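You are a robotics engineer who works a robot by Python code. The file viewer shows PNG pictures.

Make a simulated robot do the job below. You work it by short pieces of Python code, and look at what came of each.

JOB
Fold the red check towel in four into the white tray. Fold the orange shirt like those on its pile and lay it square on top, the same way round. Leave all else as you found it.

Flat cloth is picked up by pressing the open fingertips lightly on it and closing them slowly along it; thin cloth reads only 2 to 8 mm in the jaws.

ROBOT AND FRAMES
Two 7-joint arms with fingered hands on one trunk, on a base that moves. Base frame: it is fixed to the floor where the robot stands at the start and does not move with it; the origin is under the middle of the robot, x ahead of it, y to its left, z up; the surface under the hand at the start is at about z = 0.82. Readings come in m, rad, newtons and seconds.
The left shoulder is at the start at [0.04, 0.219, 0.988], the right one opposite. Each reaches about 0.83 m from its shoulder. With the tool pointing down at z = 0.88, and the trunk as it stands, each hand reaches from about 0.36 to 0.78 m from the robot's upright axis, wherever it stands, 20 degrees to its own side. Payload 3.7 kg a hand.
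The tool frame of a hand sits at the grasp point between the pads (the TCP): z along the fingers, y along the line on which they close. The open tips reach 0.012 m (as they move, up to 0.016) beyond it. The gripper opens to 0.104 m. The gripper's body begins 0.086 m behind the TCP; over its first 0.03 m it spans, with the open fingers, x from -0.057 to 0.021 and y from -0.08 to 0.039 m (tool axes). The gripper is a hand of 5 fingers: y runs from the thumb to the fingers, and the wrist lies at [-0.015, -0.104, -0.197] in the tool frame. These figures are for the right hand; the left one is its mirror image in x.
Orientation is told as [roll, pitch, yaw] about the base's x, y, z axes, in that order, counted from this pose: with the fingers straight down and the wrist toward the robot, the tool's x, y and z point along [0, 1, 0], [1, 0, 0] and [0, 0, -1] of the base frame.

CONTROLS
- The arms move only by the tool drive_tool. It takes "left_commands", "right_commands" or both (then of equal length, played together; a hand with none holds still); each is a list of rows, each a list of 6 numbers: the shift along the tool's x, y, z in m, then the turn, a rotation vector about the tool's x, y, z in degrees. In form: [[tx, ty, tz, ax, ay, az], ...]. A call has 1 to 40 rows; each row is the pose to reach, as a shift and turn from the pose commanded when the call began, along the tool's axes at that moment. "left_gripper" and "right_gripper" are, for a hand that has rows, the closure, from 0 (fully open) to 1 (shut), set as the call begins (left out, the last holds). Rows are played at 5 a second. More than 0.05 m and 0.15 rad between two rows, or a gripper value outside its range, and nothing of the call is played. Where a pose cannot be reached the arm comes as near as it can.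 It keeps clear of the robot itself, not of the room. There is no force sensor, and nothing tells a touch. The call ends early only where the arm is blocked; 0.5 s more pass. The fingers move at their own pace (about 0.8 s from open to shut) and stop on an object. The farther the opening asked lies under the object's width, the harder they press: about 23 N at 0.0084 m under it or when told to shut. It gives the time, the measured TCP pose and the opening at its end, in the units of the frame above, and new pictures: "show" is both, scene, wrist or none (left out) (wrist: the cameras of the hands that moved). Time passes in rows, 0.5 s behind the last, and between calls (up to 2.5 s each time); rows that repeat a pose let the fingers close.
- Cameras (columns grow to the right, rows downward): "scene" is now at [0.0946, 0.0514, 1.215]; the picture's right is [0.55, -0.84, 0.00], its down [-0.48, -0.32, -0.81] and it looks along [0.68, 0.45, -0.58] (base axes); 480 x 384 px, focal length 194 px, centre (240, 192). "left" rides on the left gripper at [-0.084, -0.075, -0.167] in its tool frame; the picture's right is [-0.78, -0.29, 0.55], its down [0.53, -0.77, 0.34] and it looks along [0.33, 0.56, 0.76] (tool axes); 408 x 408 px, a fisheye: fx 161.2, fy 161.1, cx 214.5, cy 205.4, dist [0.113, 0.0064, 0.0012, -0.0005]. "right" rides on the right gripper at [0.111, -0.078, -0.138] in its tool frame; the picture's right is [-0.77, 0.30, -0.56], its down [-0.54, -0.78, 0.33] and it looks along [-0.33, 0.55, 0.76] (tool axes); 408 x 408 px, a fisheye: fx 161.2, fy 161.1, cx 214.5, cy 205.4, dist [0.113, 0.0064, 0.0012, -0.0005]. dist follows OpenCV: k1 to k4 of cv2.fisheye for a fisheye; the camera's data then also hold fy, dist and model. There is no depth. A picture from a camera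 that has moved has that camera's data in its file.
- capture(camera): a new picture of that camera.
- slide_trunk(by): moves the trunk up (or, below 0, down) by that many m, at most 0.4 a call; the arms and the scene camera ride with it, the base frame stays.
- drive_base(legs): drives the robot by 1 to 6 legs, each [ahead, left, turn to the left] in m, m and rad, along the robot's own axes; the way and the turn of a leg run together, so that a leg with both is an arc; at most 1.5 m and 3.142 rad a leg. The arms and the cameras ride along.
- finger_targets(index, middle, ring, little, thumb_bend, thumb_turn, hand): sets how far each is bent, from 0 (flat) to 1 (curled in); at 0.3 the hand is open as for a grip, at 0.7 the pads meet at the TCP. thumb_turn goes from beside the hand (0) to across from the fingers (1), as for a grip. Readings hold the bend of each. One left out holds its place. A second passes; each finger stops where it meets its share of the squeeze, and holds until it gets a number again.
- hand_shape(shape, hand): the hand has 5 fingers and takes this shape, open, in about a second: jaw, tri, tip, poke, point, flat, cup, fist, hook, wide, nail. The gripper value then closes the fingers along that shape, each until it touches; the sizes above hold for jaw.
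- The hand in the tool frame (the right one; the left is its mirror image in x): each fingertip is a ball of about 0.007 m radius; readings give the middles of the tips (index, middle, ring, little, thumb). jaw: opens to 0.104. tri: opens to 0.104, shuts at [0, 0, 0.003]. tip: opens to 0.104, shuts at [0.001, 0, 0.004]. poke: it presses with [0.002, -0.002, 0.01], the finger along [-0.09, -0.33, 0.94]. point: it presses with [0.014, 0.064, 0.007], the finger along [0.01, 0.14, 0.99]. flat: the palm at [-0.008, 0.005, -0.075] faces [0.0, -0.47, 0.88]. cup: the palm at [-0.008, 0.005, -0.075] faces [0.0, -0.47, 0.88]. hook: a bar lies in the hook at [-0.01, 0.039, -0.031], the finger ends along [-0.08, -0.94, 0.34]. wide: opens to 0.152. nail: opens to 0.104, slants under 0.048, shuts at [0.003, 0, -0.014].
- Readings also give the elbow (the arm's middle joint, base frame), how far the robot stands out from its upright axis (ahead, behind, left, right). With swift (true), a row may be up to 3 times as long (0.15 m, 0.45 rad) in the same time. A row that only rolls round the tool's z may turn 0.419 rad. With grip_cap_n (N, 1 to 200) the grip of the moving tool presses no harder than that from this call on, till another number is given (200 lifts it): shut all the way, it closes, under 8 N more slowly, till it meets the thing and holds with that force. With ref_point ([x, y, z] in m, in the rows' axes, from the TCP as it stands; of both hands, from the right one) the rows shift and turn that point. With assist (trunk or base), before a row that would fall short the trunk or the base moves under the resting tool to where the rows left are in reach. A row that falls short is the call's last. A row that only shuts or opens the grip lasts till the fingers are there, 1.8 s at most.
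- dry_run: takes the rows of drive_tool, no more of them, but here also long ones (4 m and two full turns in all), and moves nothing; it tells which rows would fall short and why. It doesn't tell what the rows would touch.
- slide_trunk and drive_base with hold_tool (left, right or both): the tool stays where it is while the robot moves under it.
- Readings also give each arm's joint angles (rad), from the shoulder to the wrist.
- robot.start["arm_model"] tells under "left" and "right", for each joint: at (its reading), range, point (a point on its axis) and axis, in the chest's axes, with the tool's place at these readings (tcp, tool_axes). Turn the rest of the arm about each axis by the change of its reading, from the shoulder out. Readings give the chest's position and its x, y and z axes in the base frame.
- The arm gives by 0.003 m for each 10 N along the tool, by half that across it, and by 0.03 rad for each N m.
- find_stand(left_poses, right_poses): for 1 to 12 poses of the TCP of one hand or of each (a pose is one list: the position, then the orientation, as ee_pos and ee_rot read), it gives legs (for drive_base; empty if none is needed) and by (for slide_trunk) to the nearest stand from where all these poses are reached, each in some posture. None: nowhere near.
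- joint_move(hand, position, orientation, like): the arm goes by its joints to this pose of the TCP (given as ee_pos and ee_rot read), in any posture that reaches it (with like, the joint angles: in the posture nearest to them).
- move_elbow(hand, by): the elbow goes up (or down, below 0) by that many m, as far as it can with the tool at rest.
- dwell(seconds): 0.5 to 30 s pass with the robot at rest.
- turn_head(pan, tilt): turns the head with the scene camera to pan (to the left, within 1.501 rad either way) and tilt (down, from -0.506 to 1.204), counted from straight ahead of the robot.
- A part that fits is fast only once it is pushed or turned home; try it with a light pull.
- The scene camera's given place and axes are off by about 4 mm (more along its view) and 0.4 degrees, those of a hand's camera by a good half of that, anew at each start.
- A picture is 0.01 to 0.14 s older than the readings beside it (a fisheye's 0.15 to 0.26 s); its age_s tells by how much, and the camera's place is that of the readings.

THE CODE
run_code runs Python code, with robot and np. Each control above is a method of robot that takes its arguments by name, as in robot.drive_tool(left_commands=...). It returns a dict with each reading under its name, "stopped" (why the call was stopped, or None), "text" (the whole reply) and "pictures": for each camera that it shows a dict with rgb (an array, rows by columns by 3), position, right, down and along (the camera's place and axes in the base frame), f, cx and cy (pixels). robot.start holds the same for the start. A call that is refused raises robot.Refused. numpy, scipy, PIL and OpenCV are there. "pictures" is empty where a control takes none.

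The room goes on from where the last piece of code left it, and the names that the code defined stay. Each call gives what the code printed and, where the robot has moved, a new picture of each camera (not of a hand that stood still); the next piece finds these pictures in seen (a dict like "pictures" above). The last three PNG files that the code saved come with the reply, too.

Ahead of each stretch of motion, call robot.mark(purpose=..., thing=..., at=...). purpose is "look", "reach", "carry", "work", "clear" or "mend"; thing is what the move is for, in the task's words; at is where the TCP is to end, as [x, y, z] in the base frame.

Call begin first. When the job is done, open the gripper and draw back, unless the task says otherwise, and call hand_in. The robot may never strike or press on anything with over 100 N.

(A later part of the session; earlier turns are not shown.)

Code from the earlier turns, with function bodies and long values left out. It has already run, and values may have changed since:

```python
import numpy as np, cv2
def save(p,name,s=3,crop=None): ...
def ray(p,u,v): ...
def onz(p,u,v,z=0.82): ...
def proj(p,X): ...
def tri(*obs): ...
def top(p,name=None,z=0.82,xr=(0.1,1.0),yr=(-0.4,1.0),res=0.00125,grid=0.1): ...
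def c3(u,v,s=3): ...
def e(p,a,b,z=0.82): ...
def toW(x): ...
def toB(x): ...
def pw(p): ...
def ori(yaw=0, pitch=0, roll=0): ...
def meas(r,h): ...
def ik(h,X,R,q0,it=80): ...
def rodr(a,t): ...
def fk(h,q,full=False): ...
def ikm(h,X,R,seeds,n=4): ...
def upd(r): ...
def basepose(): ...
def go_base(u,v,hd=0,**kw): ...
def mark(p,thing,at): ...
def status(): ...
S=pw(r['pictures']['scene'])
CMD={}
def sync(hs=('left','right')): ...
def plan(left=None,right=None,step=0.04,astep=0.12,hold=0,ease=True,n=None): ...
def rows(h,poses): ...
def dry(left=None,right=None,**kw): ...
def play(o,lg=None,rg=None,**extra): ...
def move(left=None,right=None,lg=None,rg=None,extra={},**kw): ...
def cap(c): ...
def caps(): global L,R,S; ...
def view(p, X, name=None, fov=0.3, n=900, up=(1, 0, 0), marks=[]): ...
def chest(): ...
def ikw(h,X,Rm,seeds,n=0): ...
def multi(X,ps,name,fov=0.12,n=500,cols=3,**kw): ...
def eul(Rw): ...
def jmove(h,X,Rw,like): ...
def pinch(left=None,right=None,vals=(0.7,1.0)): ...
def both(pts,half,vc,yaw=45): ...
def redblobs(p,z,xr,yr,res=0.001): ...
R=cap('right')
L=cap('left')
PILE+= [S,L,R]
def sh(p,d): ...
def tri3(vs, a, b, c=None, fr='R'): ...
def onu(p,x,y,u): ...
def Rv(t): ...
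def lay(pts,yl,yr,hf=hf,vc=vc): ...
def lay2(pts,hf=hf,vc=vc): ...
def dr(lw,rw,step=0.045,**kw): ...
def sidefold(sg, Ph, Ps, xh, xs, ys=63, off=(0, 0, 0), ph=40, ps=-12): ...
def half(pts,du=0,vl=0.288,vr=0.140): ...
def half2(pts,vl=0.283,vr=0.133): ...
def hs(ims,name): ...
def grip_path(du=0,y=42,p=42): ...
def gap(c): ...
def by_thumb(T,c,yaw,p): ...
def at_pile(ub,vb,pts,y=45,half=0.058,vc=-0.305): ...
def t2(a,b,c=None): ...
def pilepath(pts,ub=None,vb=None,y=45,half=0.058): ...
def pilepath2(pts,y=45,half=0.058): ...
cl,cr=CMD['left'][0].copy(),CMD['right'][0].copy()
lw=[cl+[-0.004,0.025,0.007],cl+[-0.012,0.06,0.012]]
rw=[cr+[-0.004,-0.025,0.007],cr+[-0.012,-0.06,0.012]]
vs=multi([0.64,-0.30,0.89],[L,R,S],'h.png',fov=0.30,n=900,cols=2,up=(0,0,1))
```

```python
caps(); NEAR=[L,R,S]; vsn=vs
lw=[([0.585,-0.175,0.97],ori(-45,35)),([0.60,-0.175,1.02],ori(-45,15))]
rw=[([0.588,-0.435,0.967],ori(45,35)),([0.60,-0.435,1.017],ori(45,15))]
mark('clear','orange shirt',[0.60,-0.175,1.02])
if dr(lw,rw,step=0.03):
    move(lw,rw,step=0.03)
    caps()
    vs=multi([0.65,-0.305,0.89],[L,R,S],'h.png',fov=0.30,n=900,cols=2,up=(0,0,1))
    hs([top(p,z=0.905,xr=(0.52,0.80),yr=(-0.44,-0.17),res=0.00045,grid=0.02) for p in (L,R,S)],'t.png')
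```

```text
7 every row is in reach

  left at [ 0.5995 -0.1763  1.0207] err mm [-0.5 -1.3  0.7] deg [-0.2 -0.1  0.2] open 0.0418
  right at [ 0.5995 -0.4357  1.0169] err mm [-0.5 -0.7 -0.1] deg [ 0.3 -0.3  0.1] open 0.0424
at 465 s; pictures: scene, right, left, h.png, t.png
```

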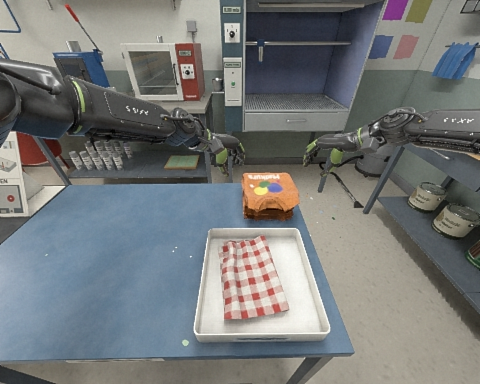

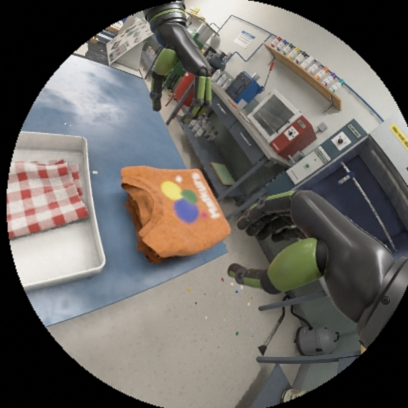

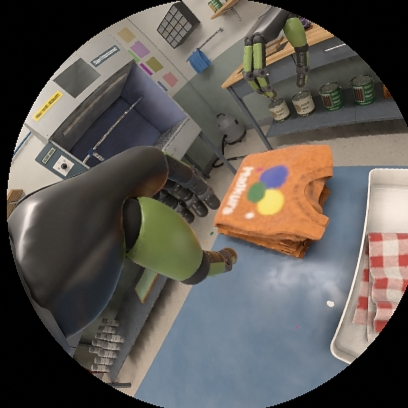

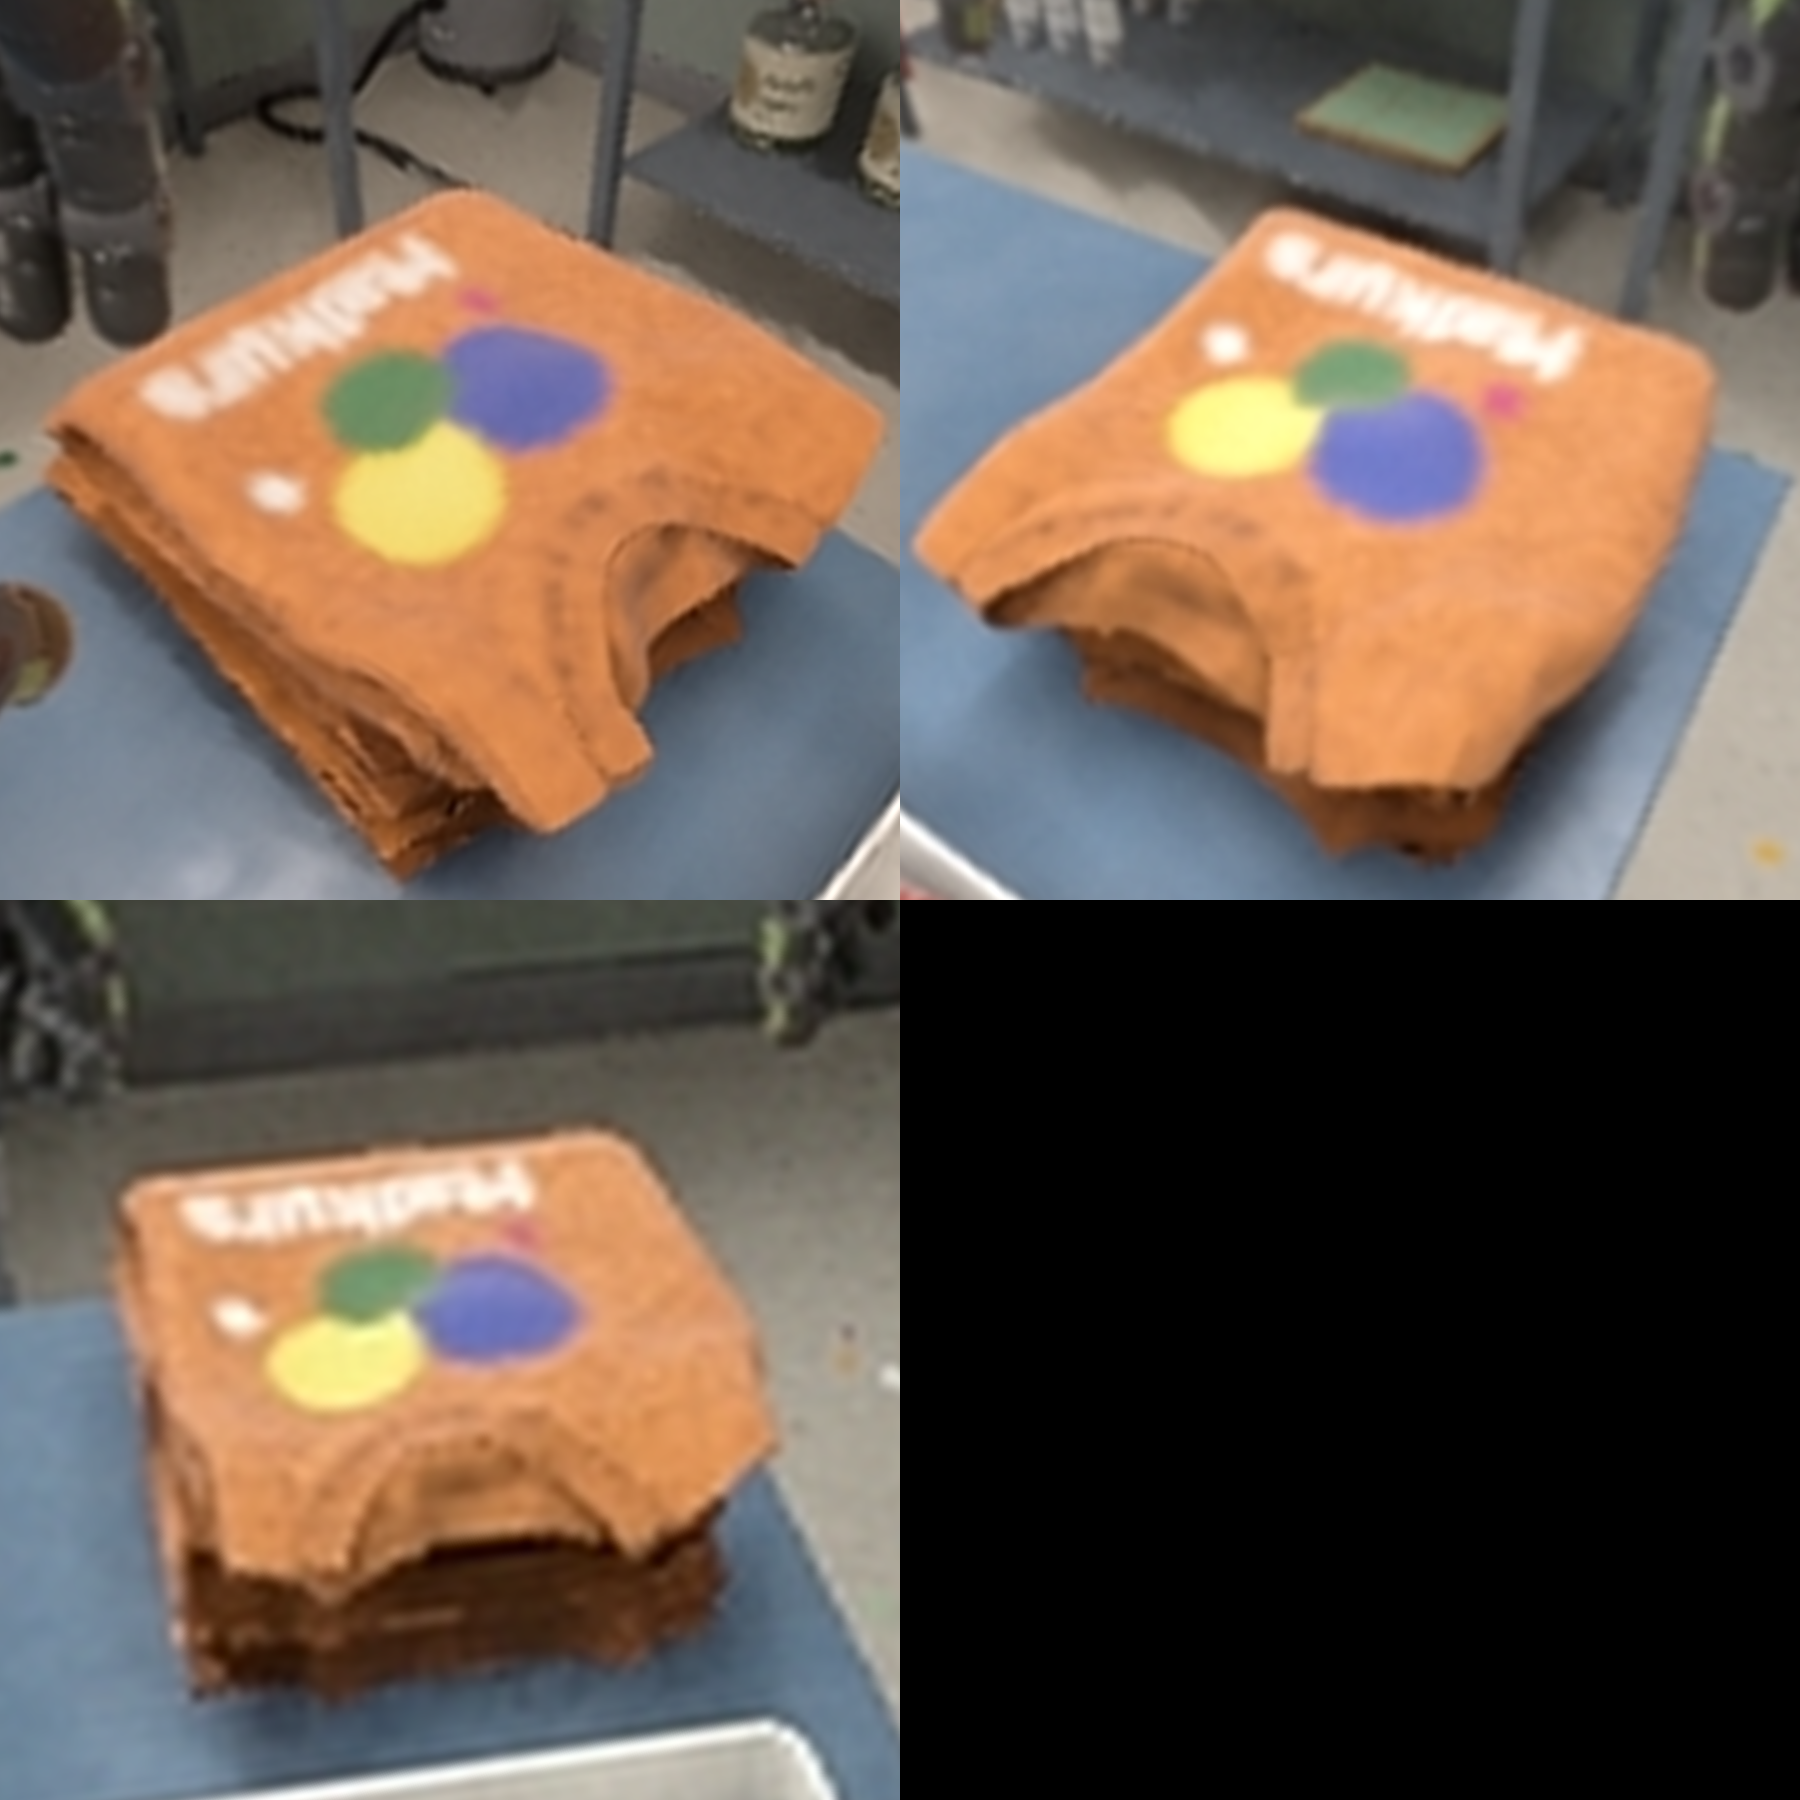

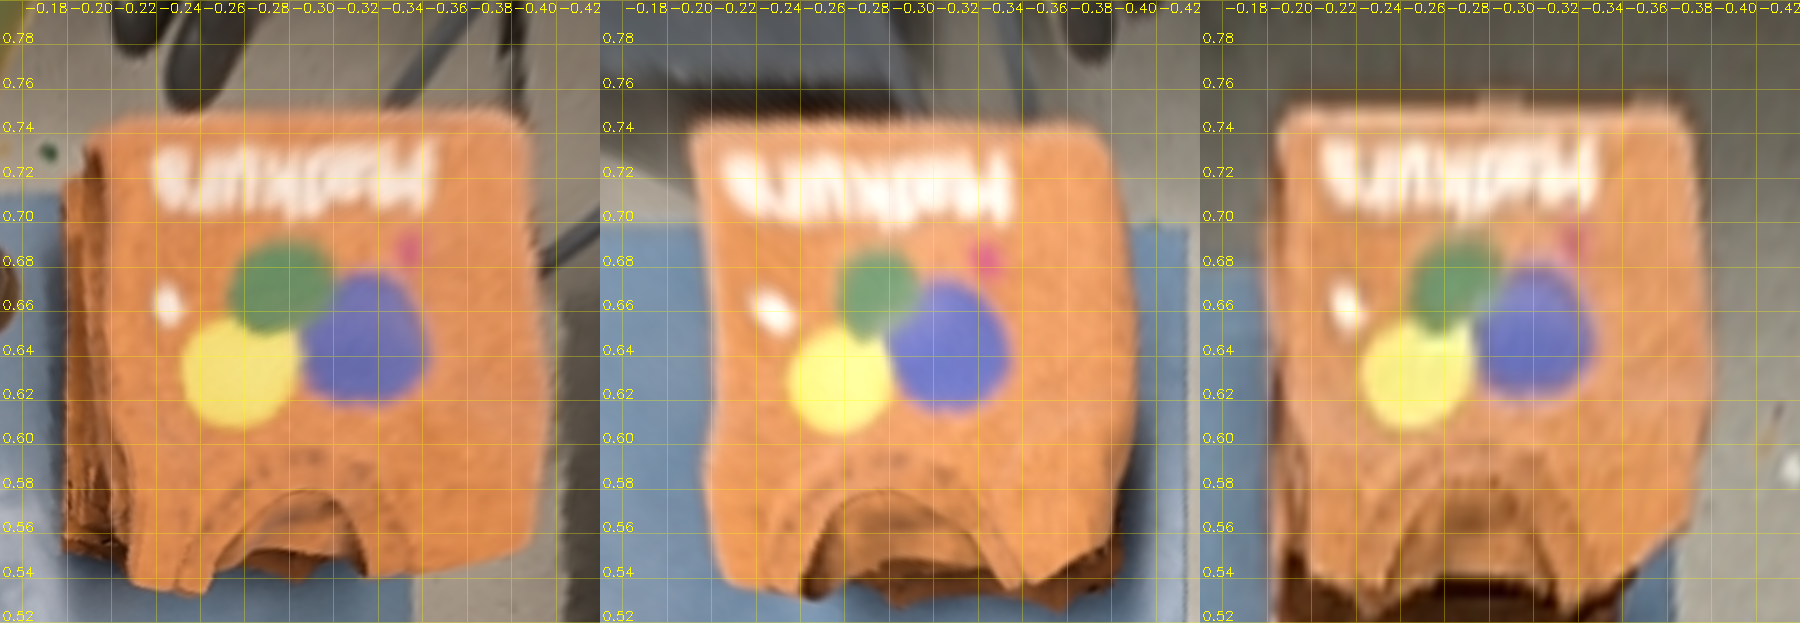

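```python
print('star',t2((277,492),(324,343),(238,420)))
print('pink',t2((477,300),(603,402),(520,337)))
print('green',t2((388,400),(450,373),(378,385)))
print('yellow',t2((418,493),(345,425),(345,460)))
print('blue',t2((525,387),(498,455),(497,412)))
print('L shoulder',t2((548,832),(15,545),(228,665)))
print('L collar',t2((652,755),(85,612),(345,665)))
print('R collar',t2((797,568),(375,770),(628,650)))
print('R shoulder',t2((880,425),(580,788),(778,545)))
print('neck front',t2((640,535),(265,540),(470,540)))
print('far L',t2((55,415),(370,210),(128,292)))
print('far R',t2((465,190),(805,360),(620,238)))
print('pile bottom CR',t2((740,640),(438,857)))
print('pile bottom NL', tri((vs[0],403,882),(sh(vs[2],[0.003,-0.007,0]),195,798)))
```

```text
star ((array([ 0.6623, -0.2458,  0.9036]), [0.0011, 0.0011]), (array([ 0.6628, -0.2448,  0.9039]), [0.0012, 0.0017, 0.0019]))
pink ((array([ 0.6785, -0.3463,  0.9118]), [0.0024, 0.0024]), (array([ 0.6789, -0.3444,  0.9126]), [0.0023, 0.0036, 0.0033]))
green ((array([ 0.6678, -0.2944,  0.9068]), [0.0006, 0.0006]), (array([ 0.6682, -0.293 ,  0.9073]), [0.0013, 0.0018, 0.0026]))
yellow ((array([ 0.6328, -0.2765,  0.903 ]), [0.0016, 0.0016]), (array([ 0.633 , -0.2756,  0.9041]), [0.001, 0.0027, 0.0023]))
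blue ((array([ 0.6395, -0.329 ,  0.9096]), [0.0006, 0.0006]), (array([ 0.6399, -0.3275,  0.9108]), [0.001, 0.0023, 0.003]))
L shoulder ((array([ 0.5376, -0.2291,  0.9065]), [0.0005, 0.0005]), (array([ 0.5382, -0.228 ,  0.9088]), [0.0015, 0.0023, 0.0032]))
L collar ((array([ 0.5328, -0.2616,  0.9043]), [0.0003, 0.0003]), (array([ 0.5335, -0.2604,  0.9069]), [0.0009, 0.0028, 0.0034]))
R collar ((array([ 0.5433, -0.3487,  0.8876]), [0.0009, 0.0009]), (array([ 0.5437, -0.347 ,  0.8894]), [0.0005, 0.0028, 0.0031]))
R shoulder ((array([ 0.5531, -0.3988,  0.9091]), [0.001, 0.001]), (array([ 0.5537, -0.3958,  0.9124]), [0.0025, 0.0036, 0.0047]))
neck front ((array([ 0.5687, -0.2984,  0.9225]), [0.0016, 0.0016]), (array([ 0.5684, -0.2996,  0.9222]), [0.0021, 0.0017, 0.0018]))
far L ((array([ 0.7374, -0.2128,  0.9065]), [0.0004, 0.0004]), (array([ 0.7372, -0.2132,  0.9083]), [0.0018, 0.001, 0.0026]))
far R ((array([ 0.7349, -0.3945,  0.9104]), [0.0022, 0.0022]), (array([ 0.7351, -0.3932,  0.9115]), [0.0016, 0.0034, 0.0027]))
pile bottom CR (array([ 0.5552, -0.3589,  0.8246]), [0.0001, 0.0001])
pile bottom NL (array([ 0.575 , -0.2147,  0.8242]), [0.0004, 0.0004])
at 465 s; pictures: none, as the robot has not moved
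```

```python
mark('mend','orange shirt',[0.68,-0.25,0.902])
QL=np.array([0.655,-0.247,0.903]); QR=np.array([0.655,-0.364,0.903])
lw=[([0.635,-0.225,0.97],ori(-45,20)),(QL+[0,0,0.025],ori(-45,22)),(QL,ori(-45,22))]
rw=[([0.635,-0.385,0.968],ori(45,20)),(QR+[0,0,0.025],ori(45,22)),(QR,ori(45,22))]
if dr(lw+[QL+[0.025,0,-0.003]],rw+[QR+[0.025,0,-0.003]],step=0.03):
    move(lw,rw,lg=0.88,rg=0.88,step=0.025)
    caps()
    vs=multi([0.65,-0.305,0.89],[L,R,S],'h.png',fov=0.30,n=600,cols=3,up=(0,0,1))
```

```text
8 every row is in reach

  left at [ 0.6547 -0.2479  0.9068] err mm [-0.3 -0.9  3.8] deg [-0.  -0.2  0.1] open 0.0126
  right at [ 0.6544 -0.3647  0.9053] err mm [-0.6 -0.7  2.3] deg [ 0.2 -0.2 -0.1] open 0.0116
at 467 s; pictures: scene, right, left, h.png
```

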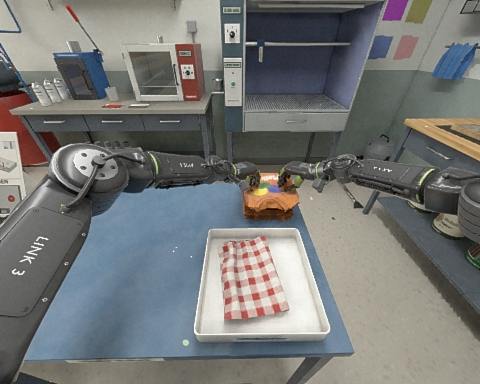

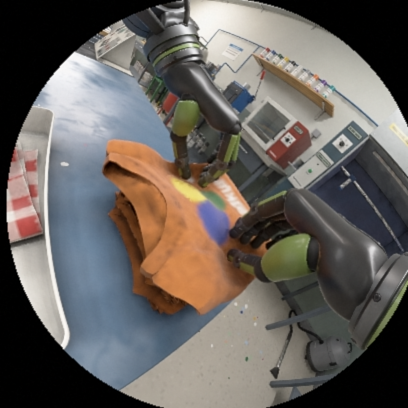

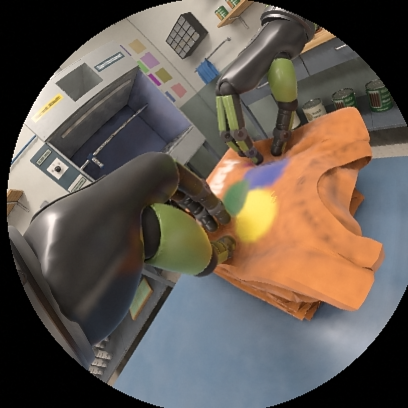

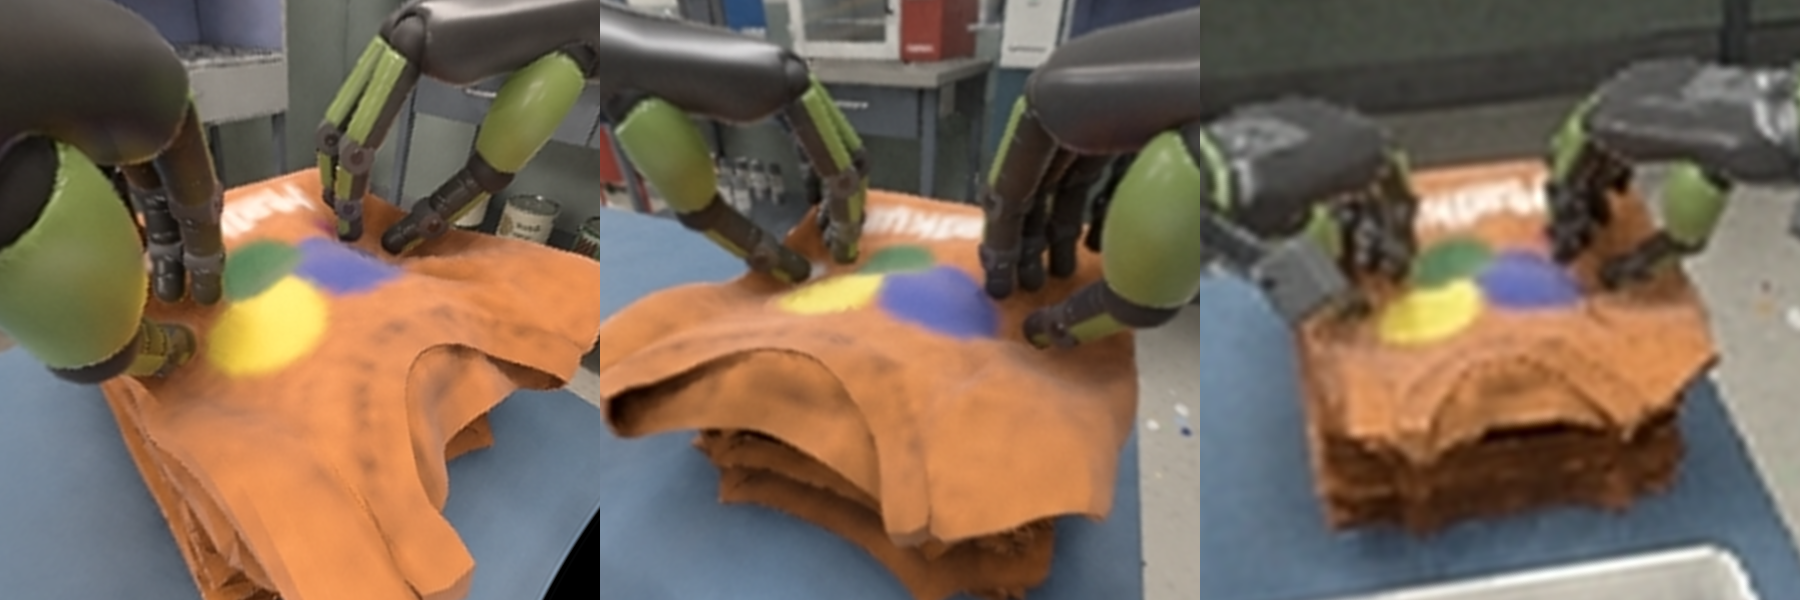

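```python
B=[L,R,S]
a=QL+[0,0,0.0028]; b=QR+[0,0,0.0014]
move([a,a+[0.022,0.002,0]],[b,b+[0.022,0.002,0]],step=0.008)
caps()
vs=multi([0.65,-0.305,0.88],[L,R,S]+B,'h.png',fov=0.32,n=600,cols=3,up=(0,0,1))
```

```text
left at [ 0.6752 -0.2467  0.9085] err mm [-1.8 -1.7  2.7] deg [-0.   0.  -0.1] open 0.0116
  right at [ 0.6758 -0.3628  0.9062] err mm [-1.2 -0.8  1.8] deg [0.3 0.  0. ] open 0.0126
at 469 s; pictures: scene, right, left, h.png
```

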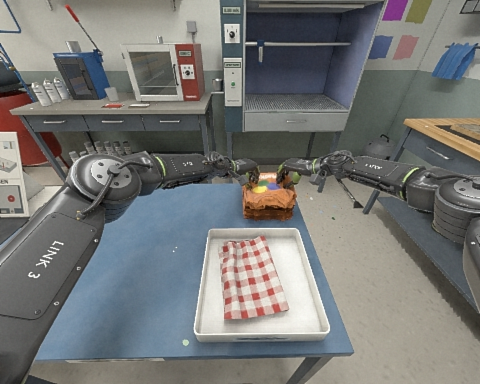

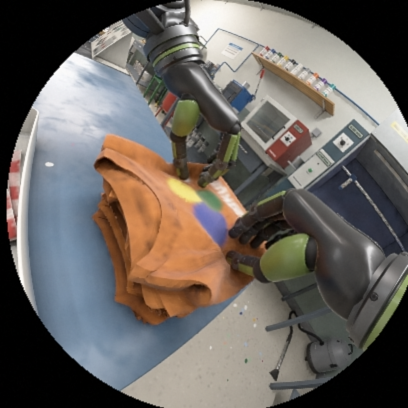

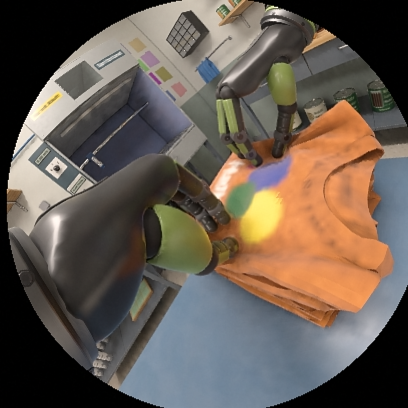

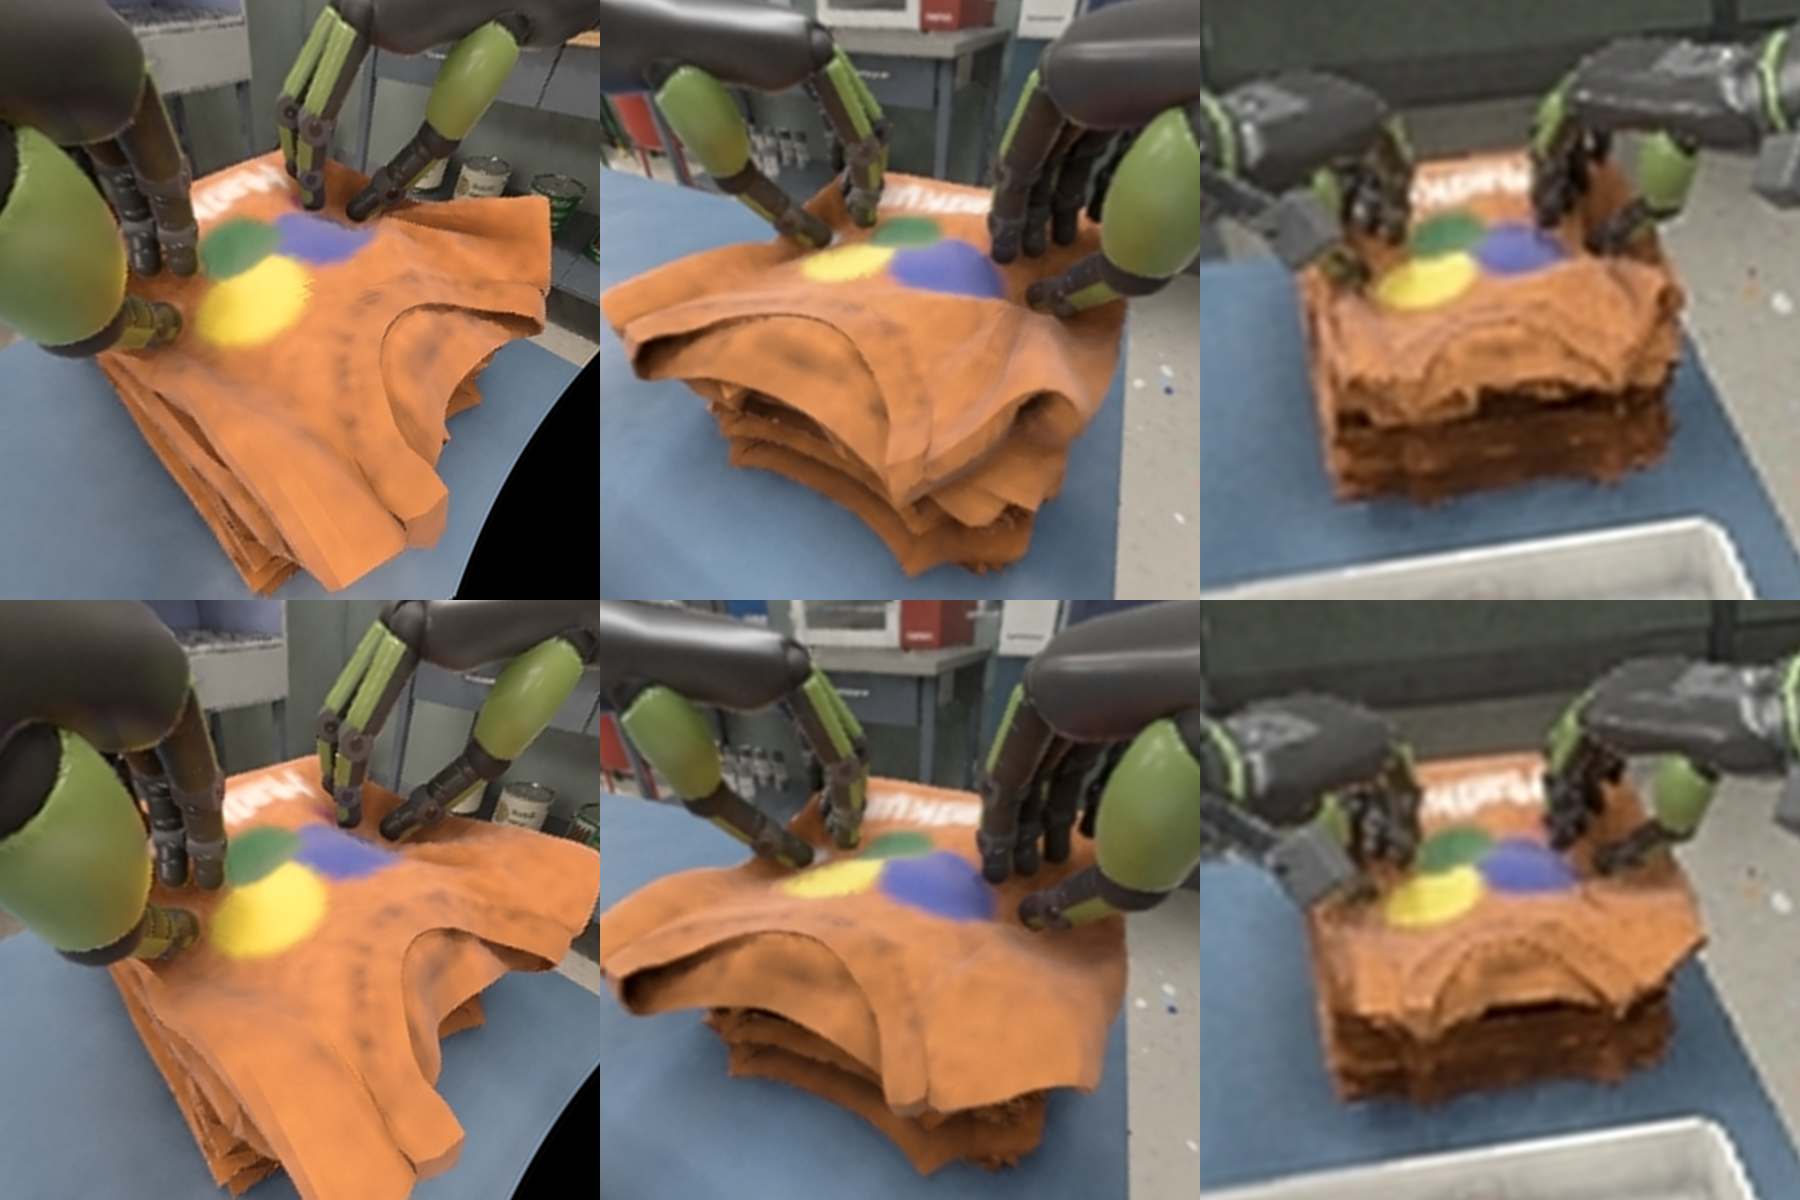

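```python
mark('clear','orange shirt',[0.60,-0.18,1.02])
cl,cr=CMD['left'][0].copy(),CMD['right'][0].copy()
lw=[(cl+[0,0,0.035],ori(-45,22)),([0.65,-0.21,0.99],ori(-45,19)),([0.60,-0.18,1.02],ori(-45,15))]
rw=[(cr+[0,0,0.035],ori(45,22)),([0.65,-0.40,0.987],ori(45,19)),([0.60,-0.43,1.017],ori(45,15))]
move(lw,rw,step=0.03)
caps()
vs=multi([0.65,-0.305,0.89],[L,R,S],'h.png',fov=0.30,n=900,cols=2,up=(0,0,1))
hs([top(p,z=0.905,xr=(0.52,0.80),yr=(-0.44,-0.17),res=0.00045,grid=0.02) for p in (L,R,S)],'t.png')
```

```text
left at [ 0.5993 -0.1815  1.0209] err mm [-0.7 -1.5  0.9] deg [ 0.1 -0.1 -0.2] open 0.0112
  right at [ 0.5992 -0.4306  1.0185] err mm [-0.8 -0.6  1.5] deg [0.1 0.  0.1] open 0.0116
at 472 s; pictures: scene, right, left, h.png, t.png
```

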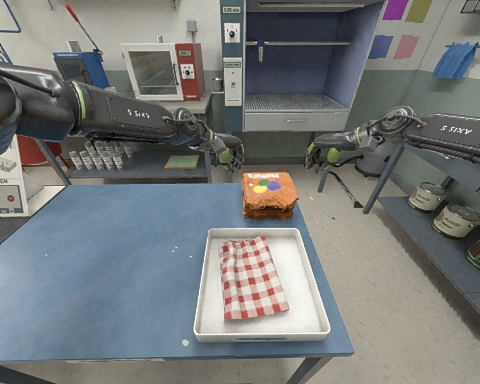

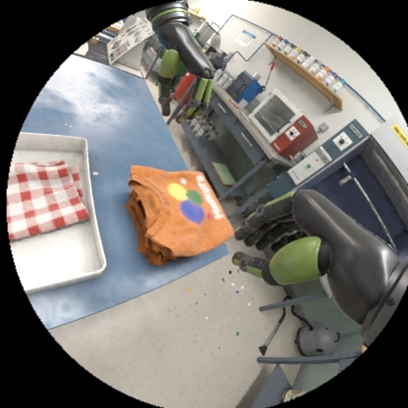

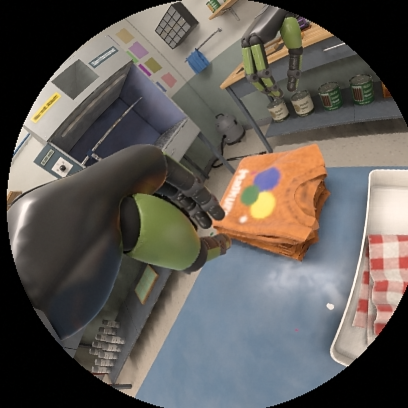

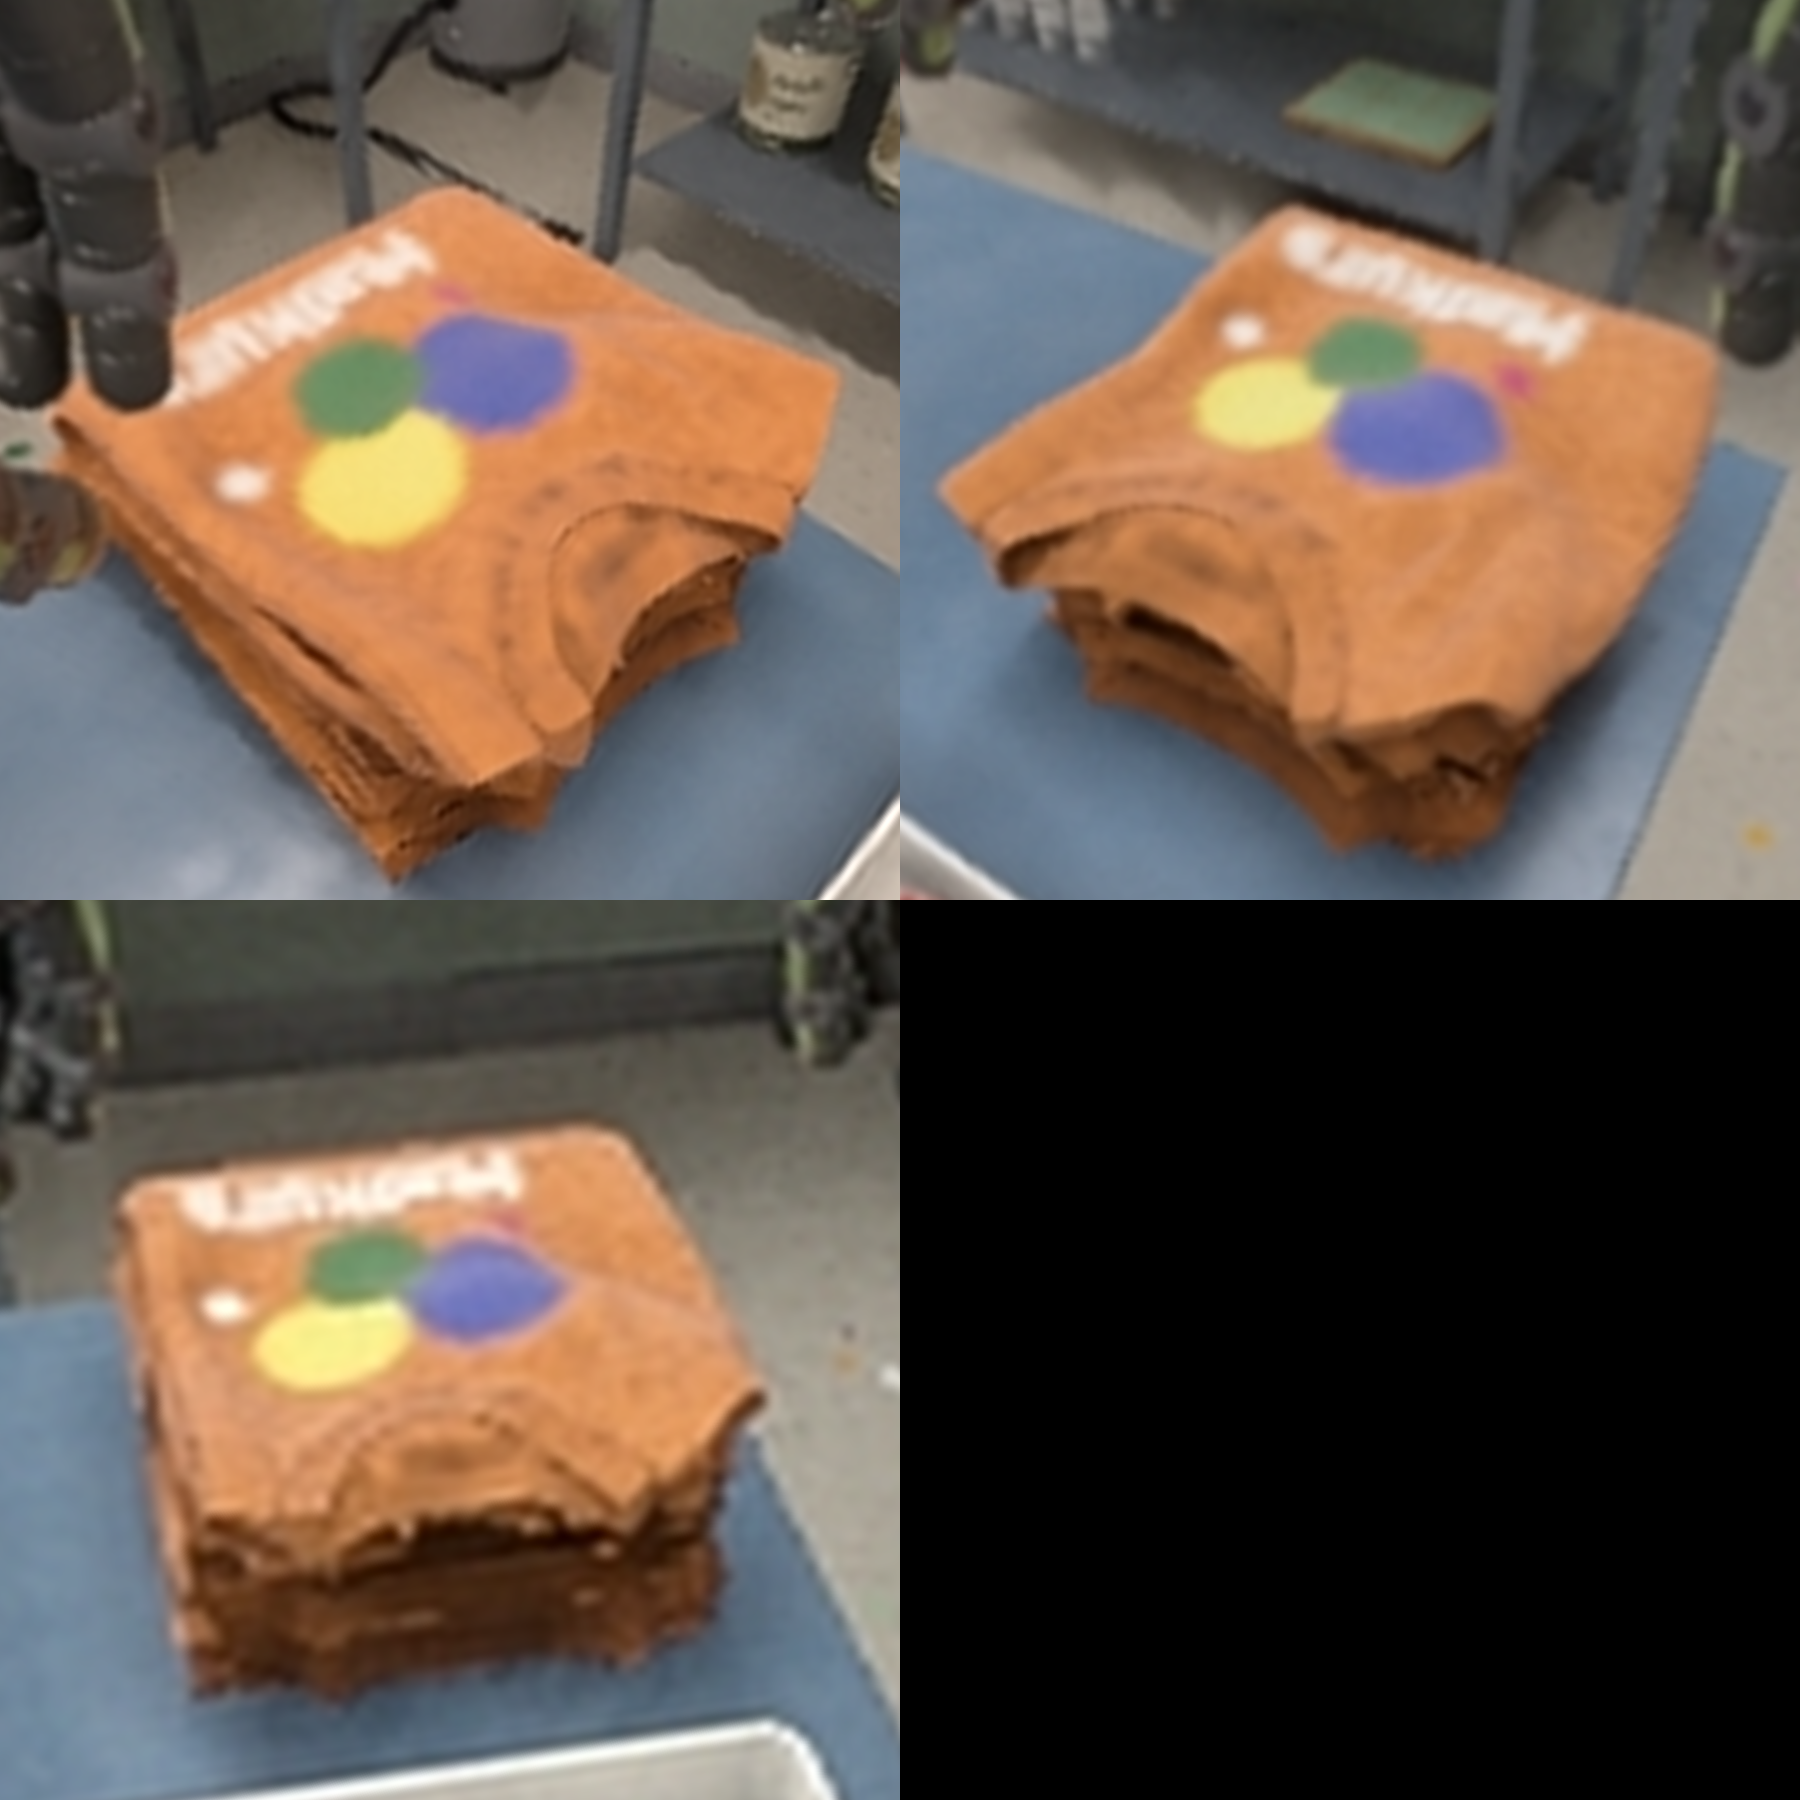

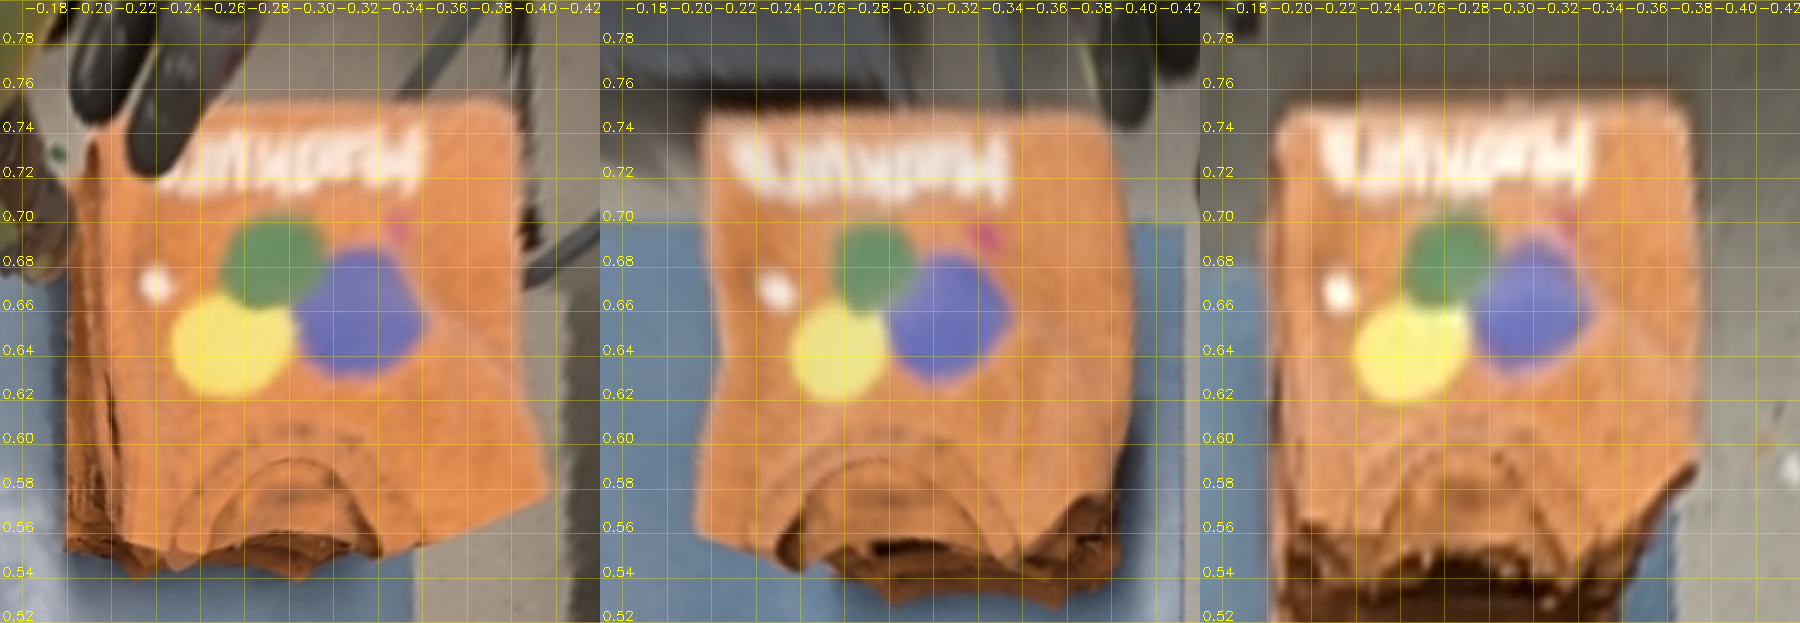

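```python
status()
caps()
save(S,'s.png',2.5)
print(dr([([0.45,-0.05,1.05],ori(-45,10))],[([0.45,-0.42,1.05],ori(45,10))]))
```

```text
left [ 0.5993 -0.1815  1.0209] yaw -45.2 pitch 15.0 roll 0.1 open 0.0112 q [ 2.23  0.22 -2.5   1.33 -0.18  0.3   2.53] elb [0.26 0.08 1.29]
right [ 0.5992 -0.4306  1.0185] yaw 45.1 pitch 15.1 roll 0.1 open 0.0116 q [ 2.1   0.78 -2.26  1.26 -0.51  0.67  2.33] elb [ 0.22 -0.62  1.22]
chest [-0.029 -0.192  1.107] t 471.6
6 every row is in reach

True
at 472 s; pictures: scene, s.png
```

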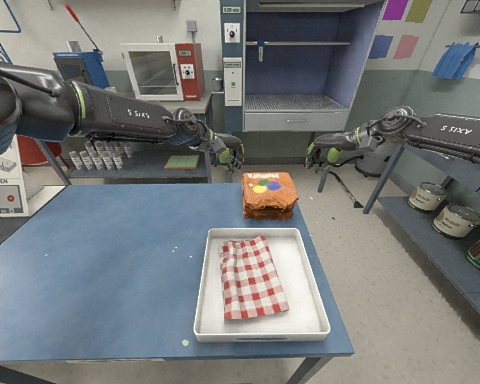

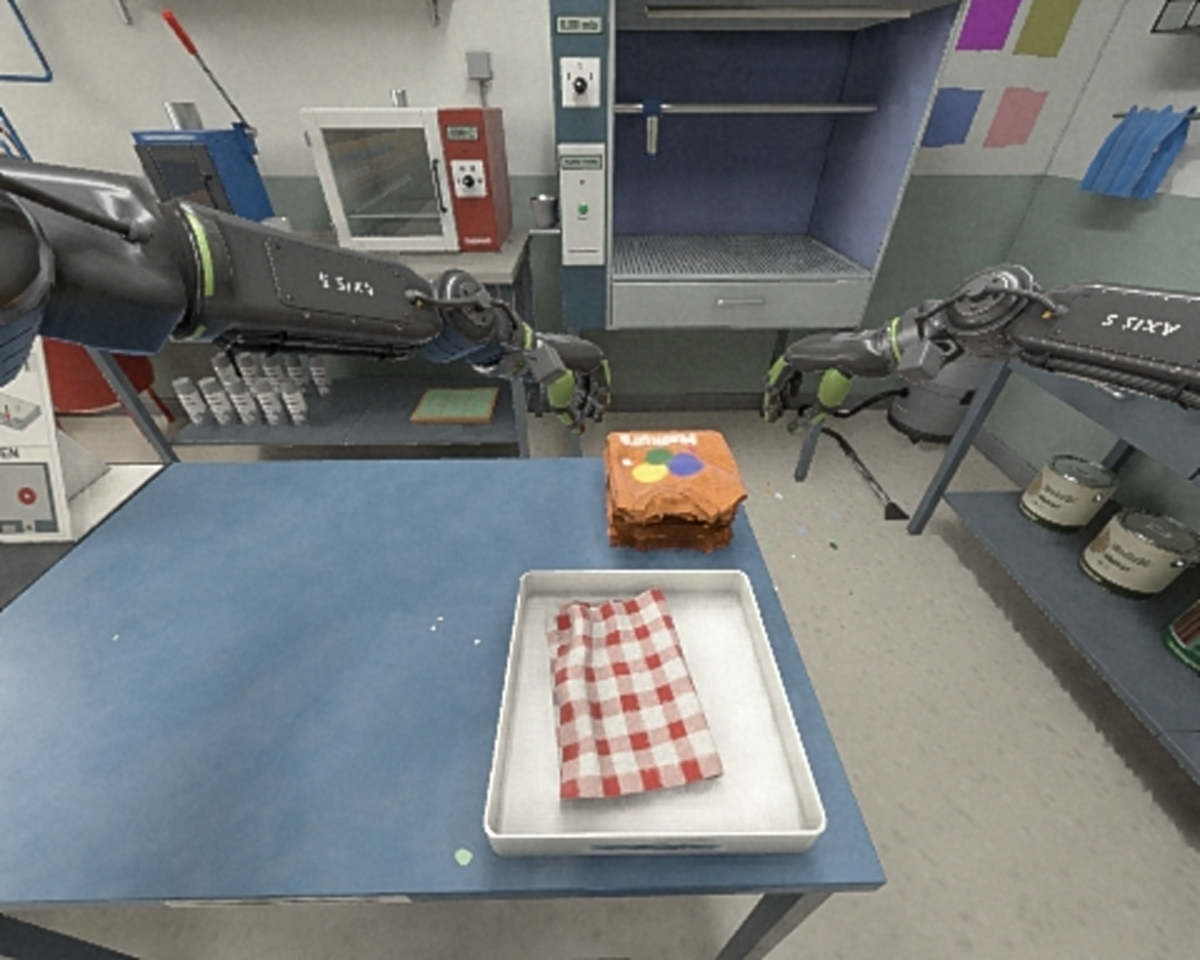

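```python
mark('clear','orange shirt',[0.45,-0.42,1.05])
move([([0.45,-0.05,1.05],ori(-45,10))],[([0.45,-0.42,1.05],ori(45,10))],lg=0,rg=0)
status()
caps()
save(S,'s.png',2.5)
multi([0.65,-0.305,0.89],[L,R,S],'m.png',fov=0.4)
```

```text
left at [ 0.4501 -0.0507  1.0505] err mm [ 0.1 -0.7  0.5] deg [-0.1 -0.4  0.1] open 0.103
  right at [ 0.4488 -0.4204  1.0511] err mm [-1.2 -0.4  1.1] deg [ 0.1 -0.1  0. ] open 0.103
left [ 0.4501 -0.0507  1.0505] yaw -44.9 pitch 10.3 roll 0.2 open 0.103 q [ 2.64  0.73 -2.57  1.96 -0.83  0.4   3.02] elb [0.14 0.23 1.31]
right [ 0.4488 -0.4204  1.0511] yaw 45.0 pitch 10.2 roll -0.0 open 0.103 q [ 2.48  1.1  -2.32  1.89 -1.02  0.74  2.92] elb [ 0.11 -0.69  1.23]
chest [-0.031 -0.191  1.109] t 473.4
at 473 s; pictures: scene, right, left, s.png, m.png
```

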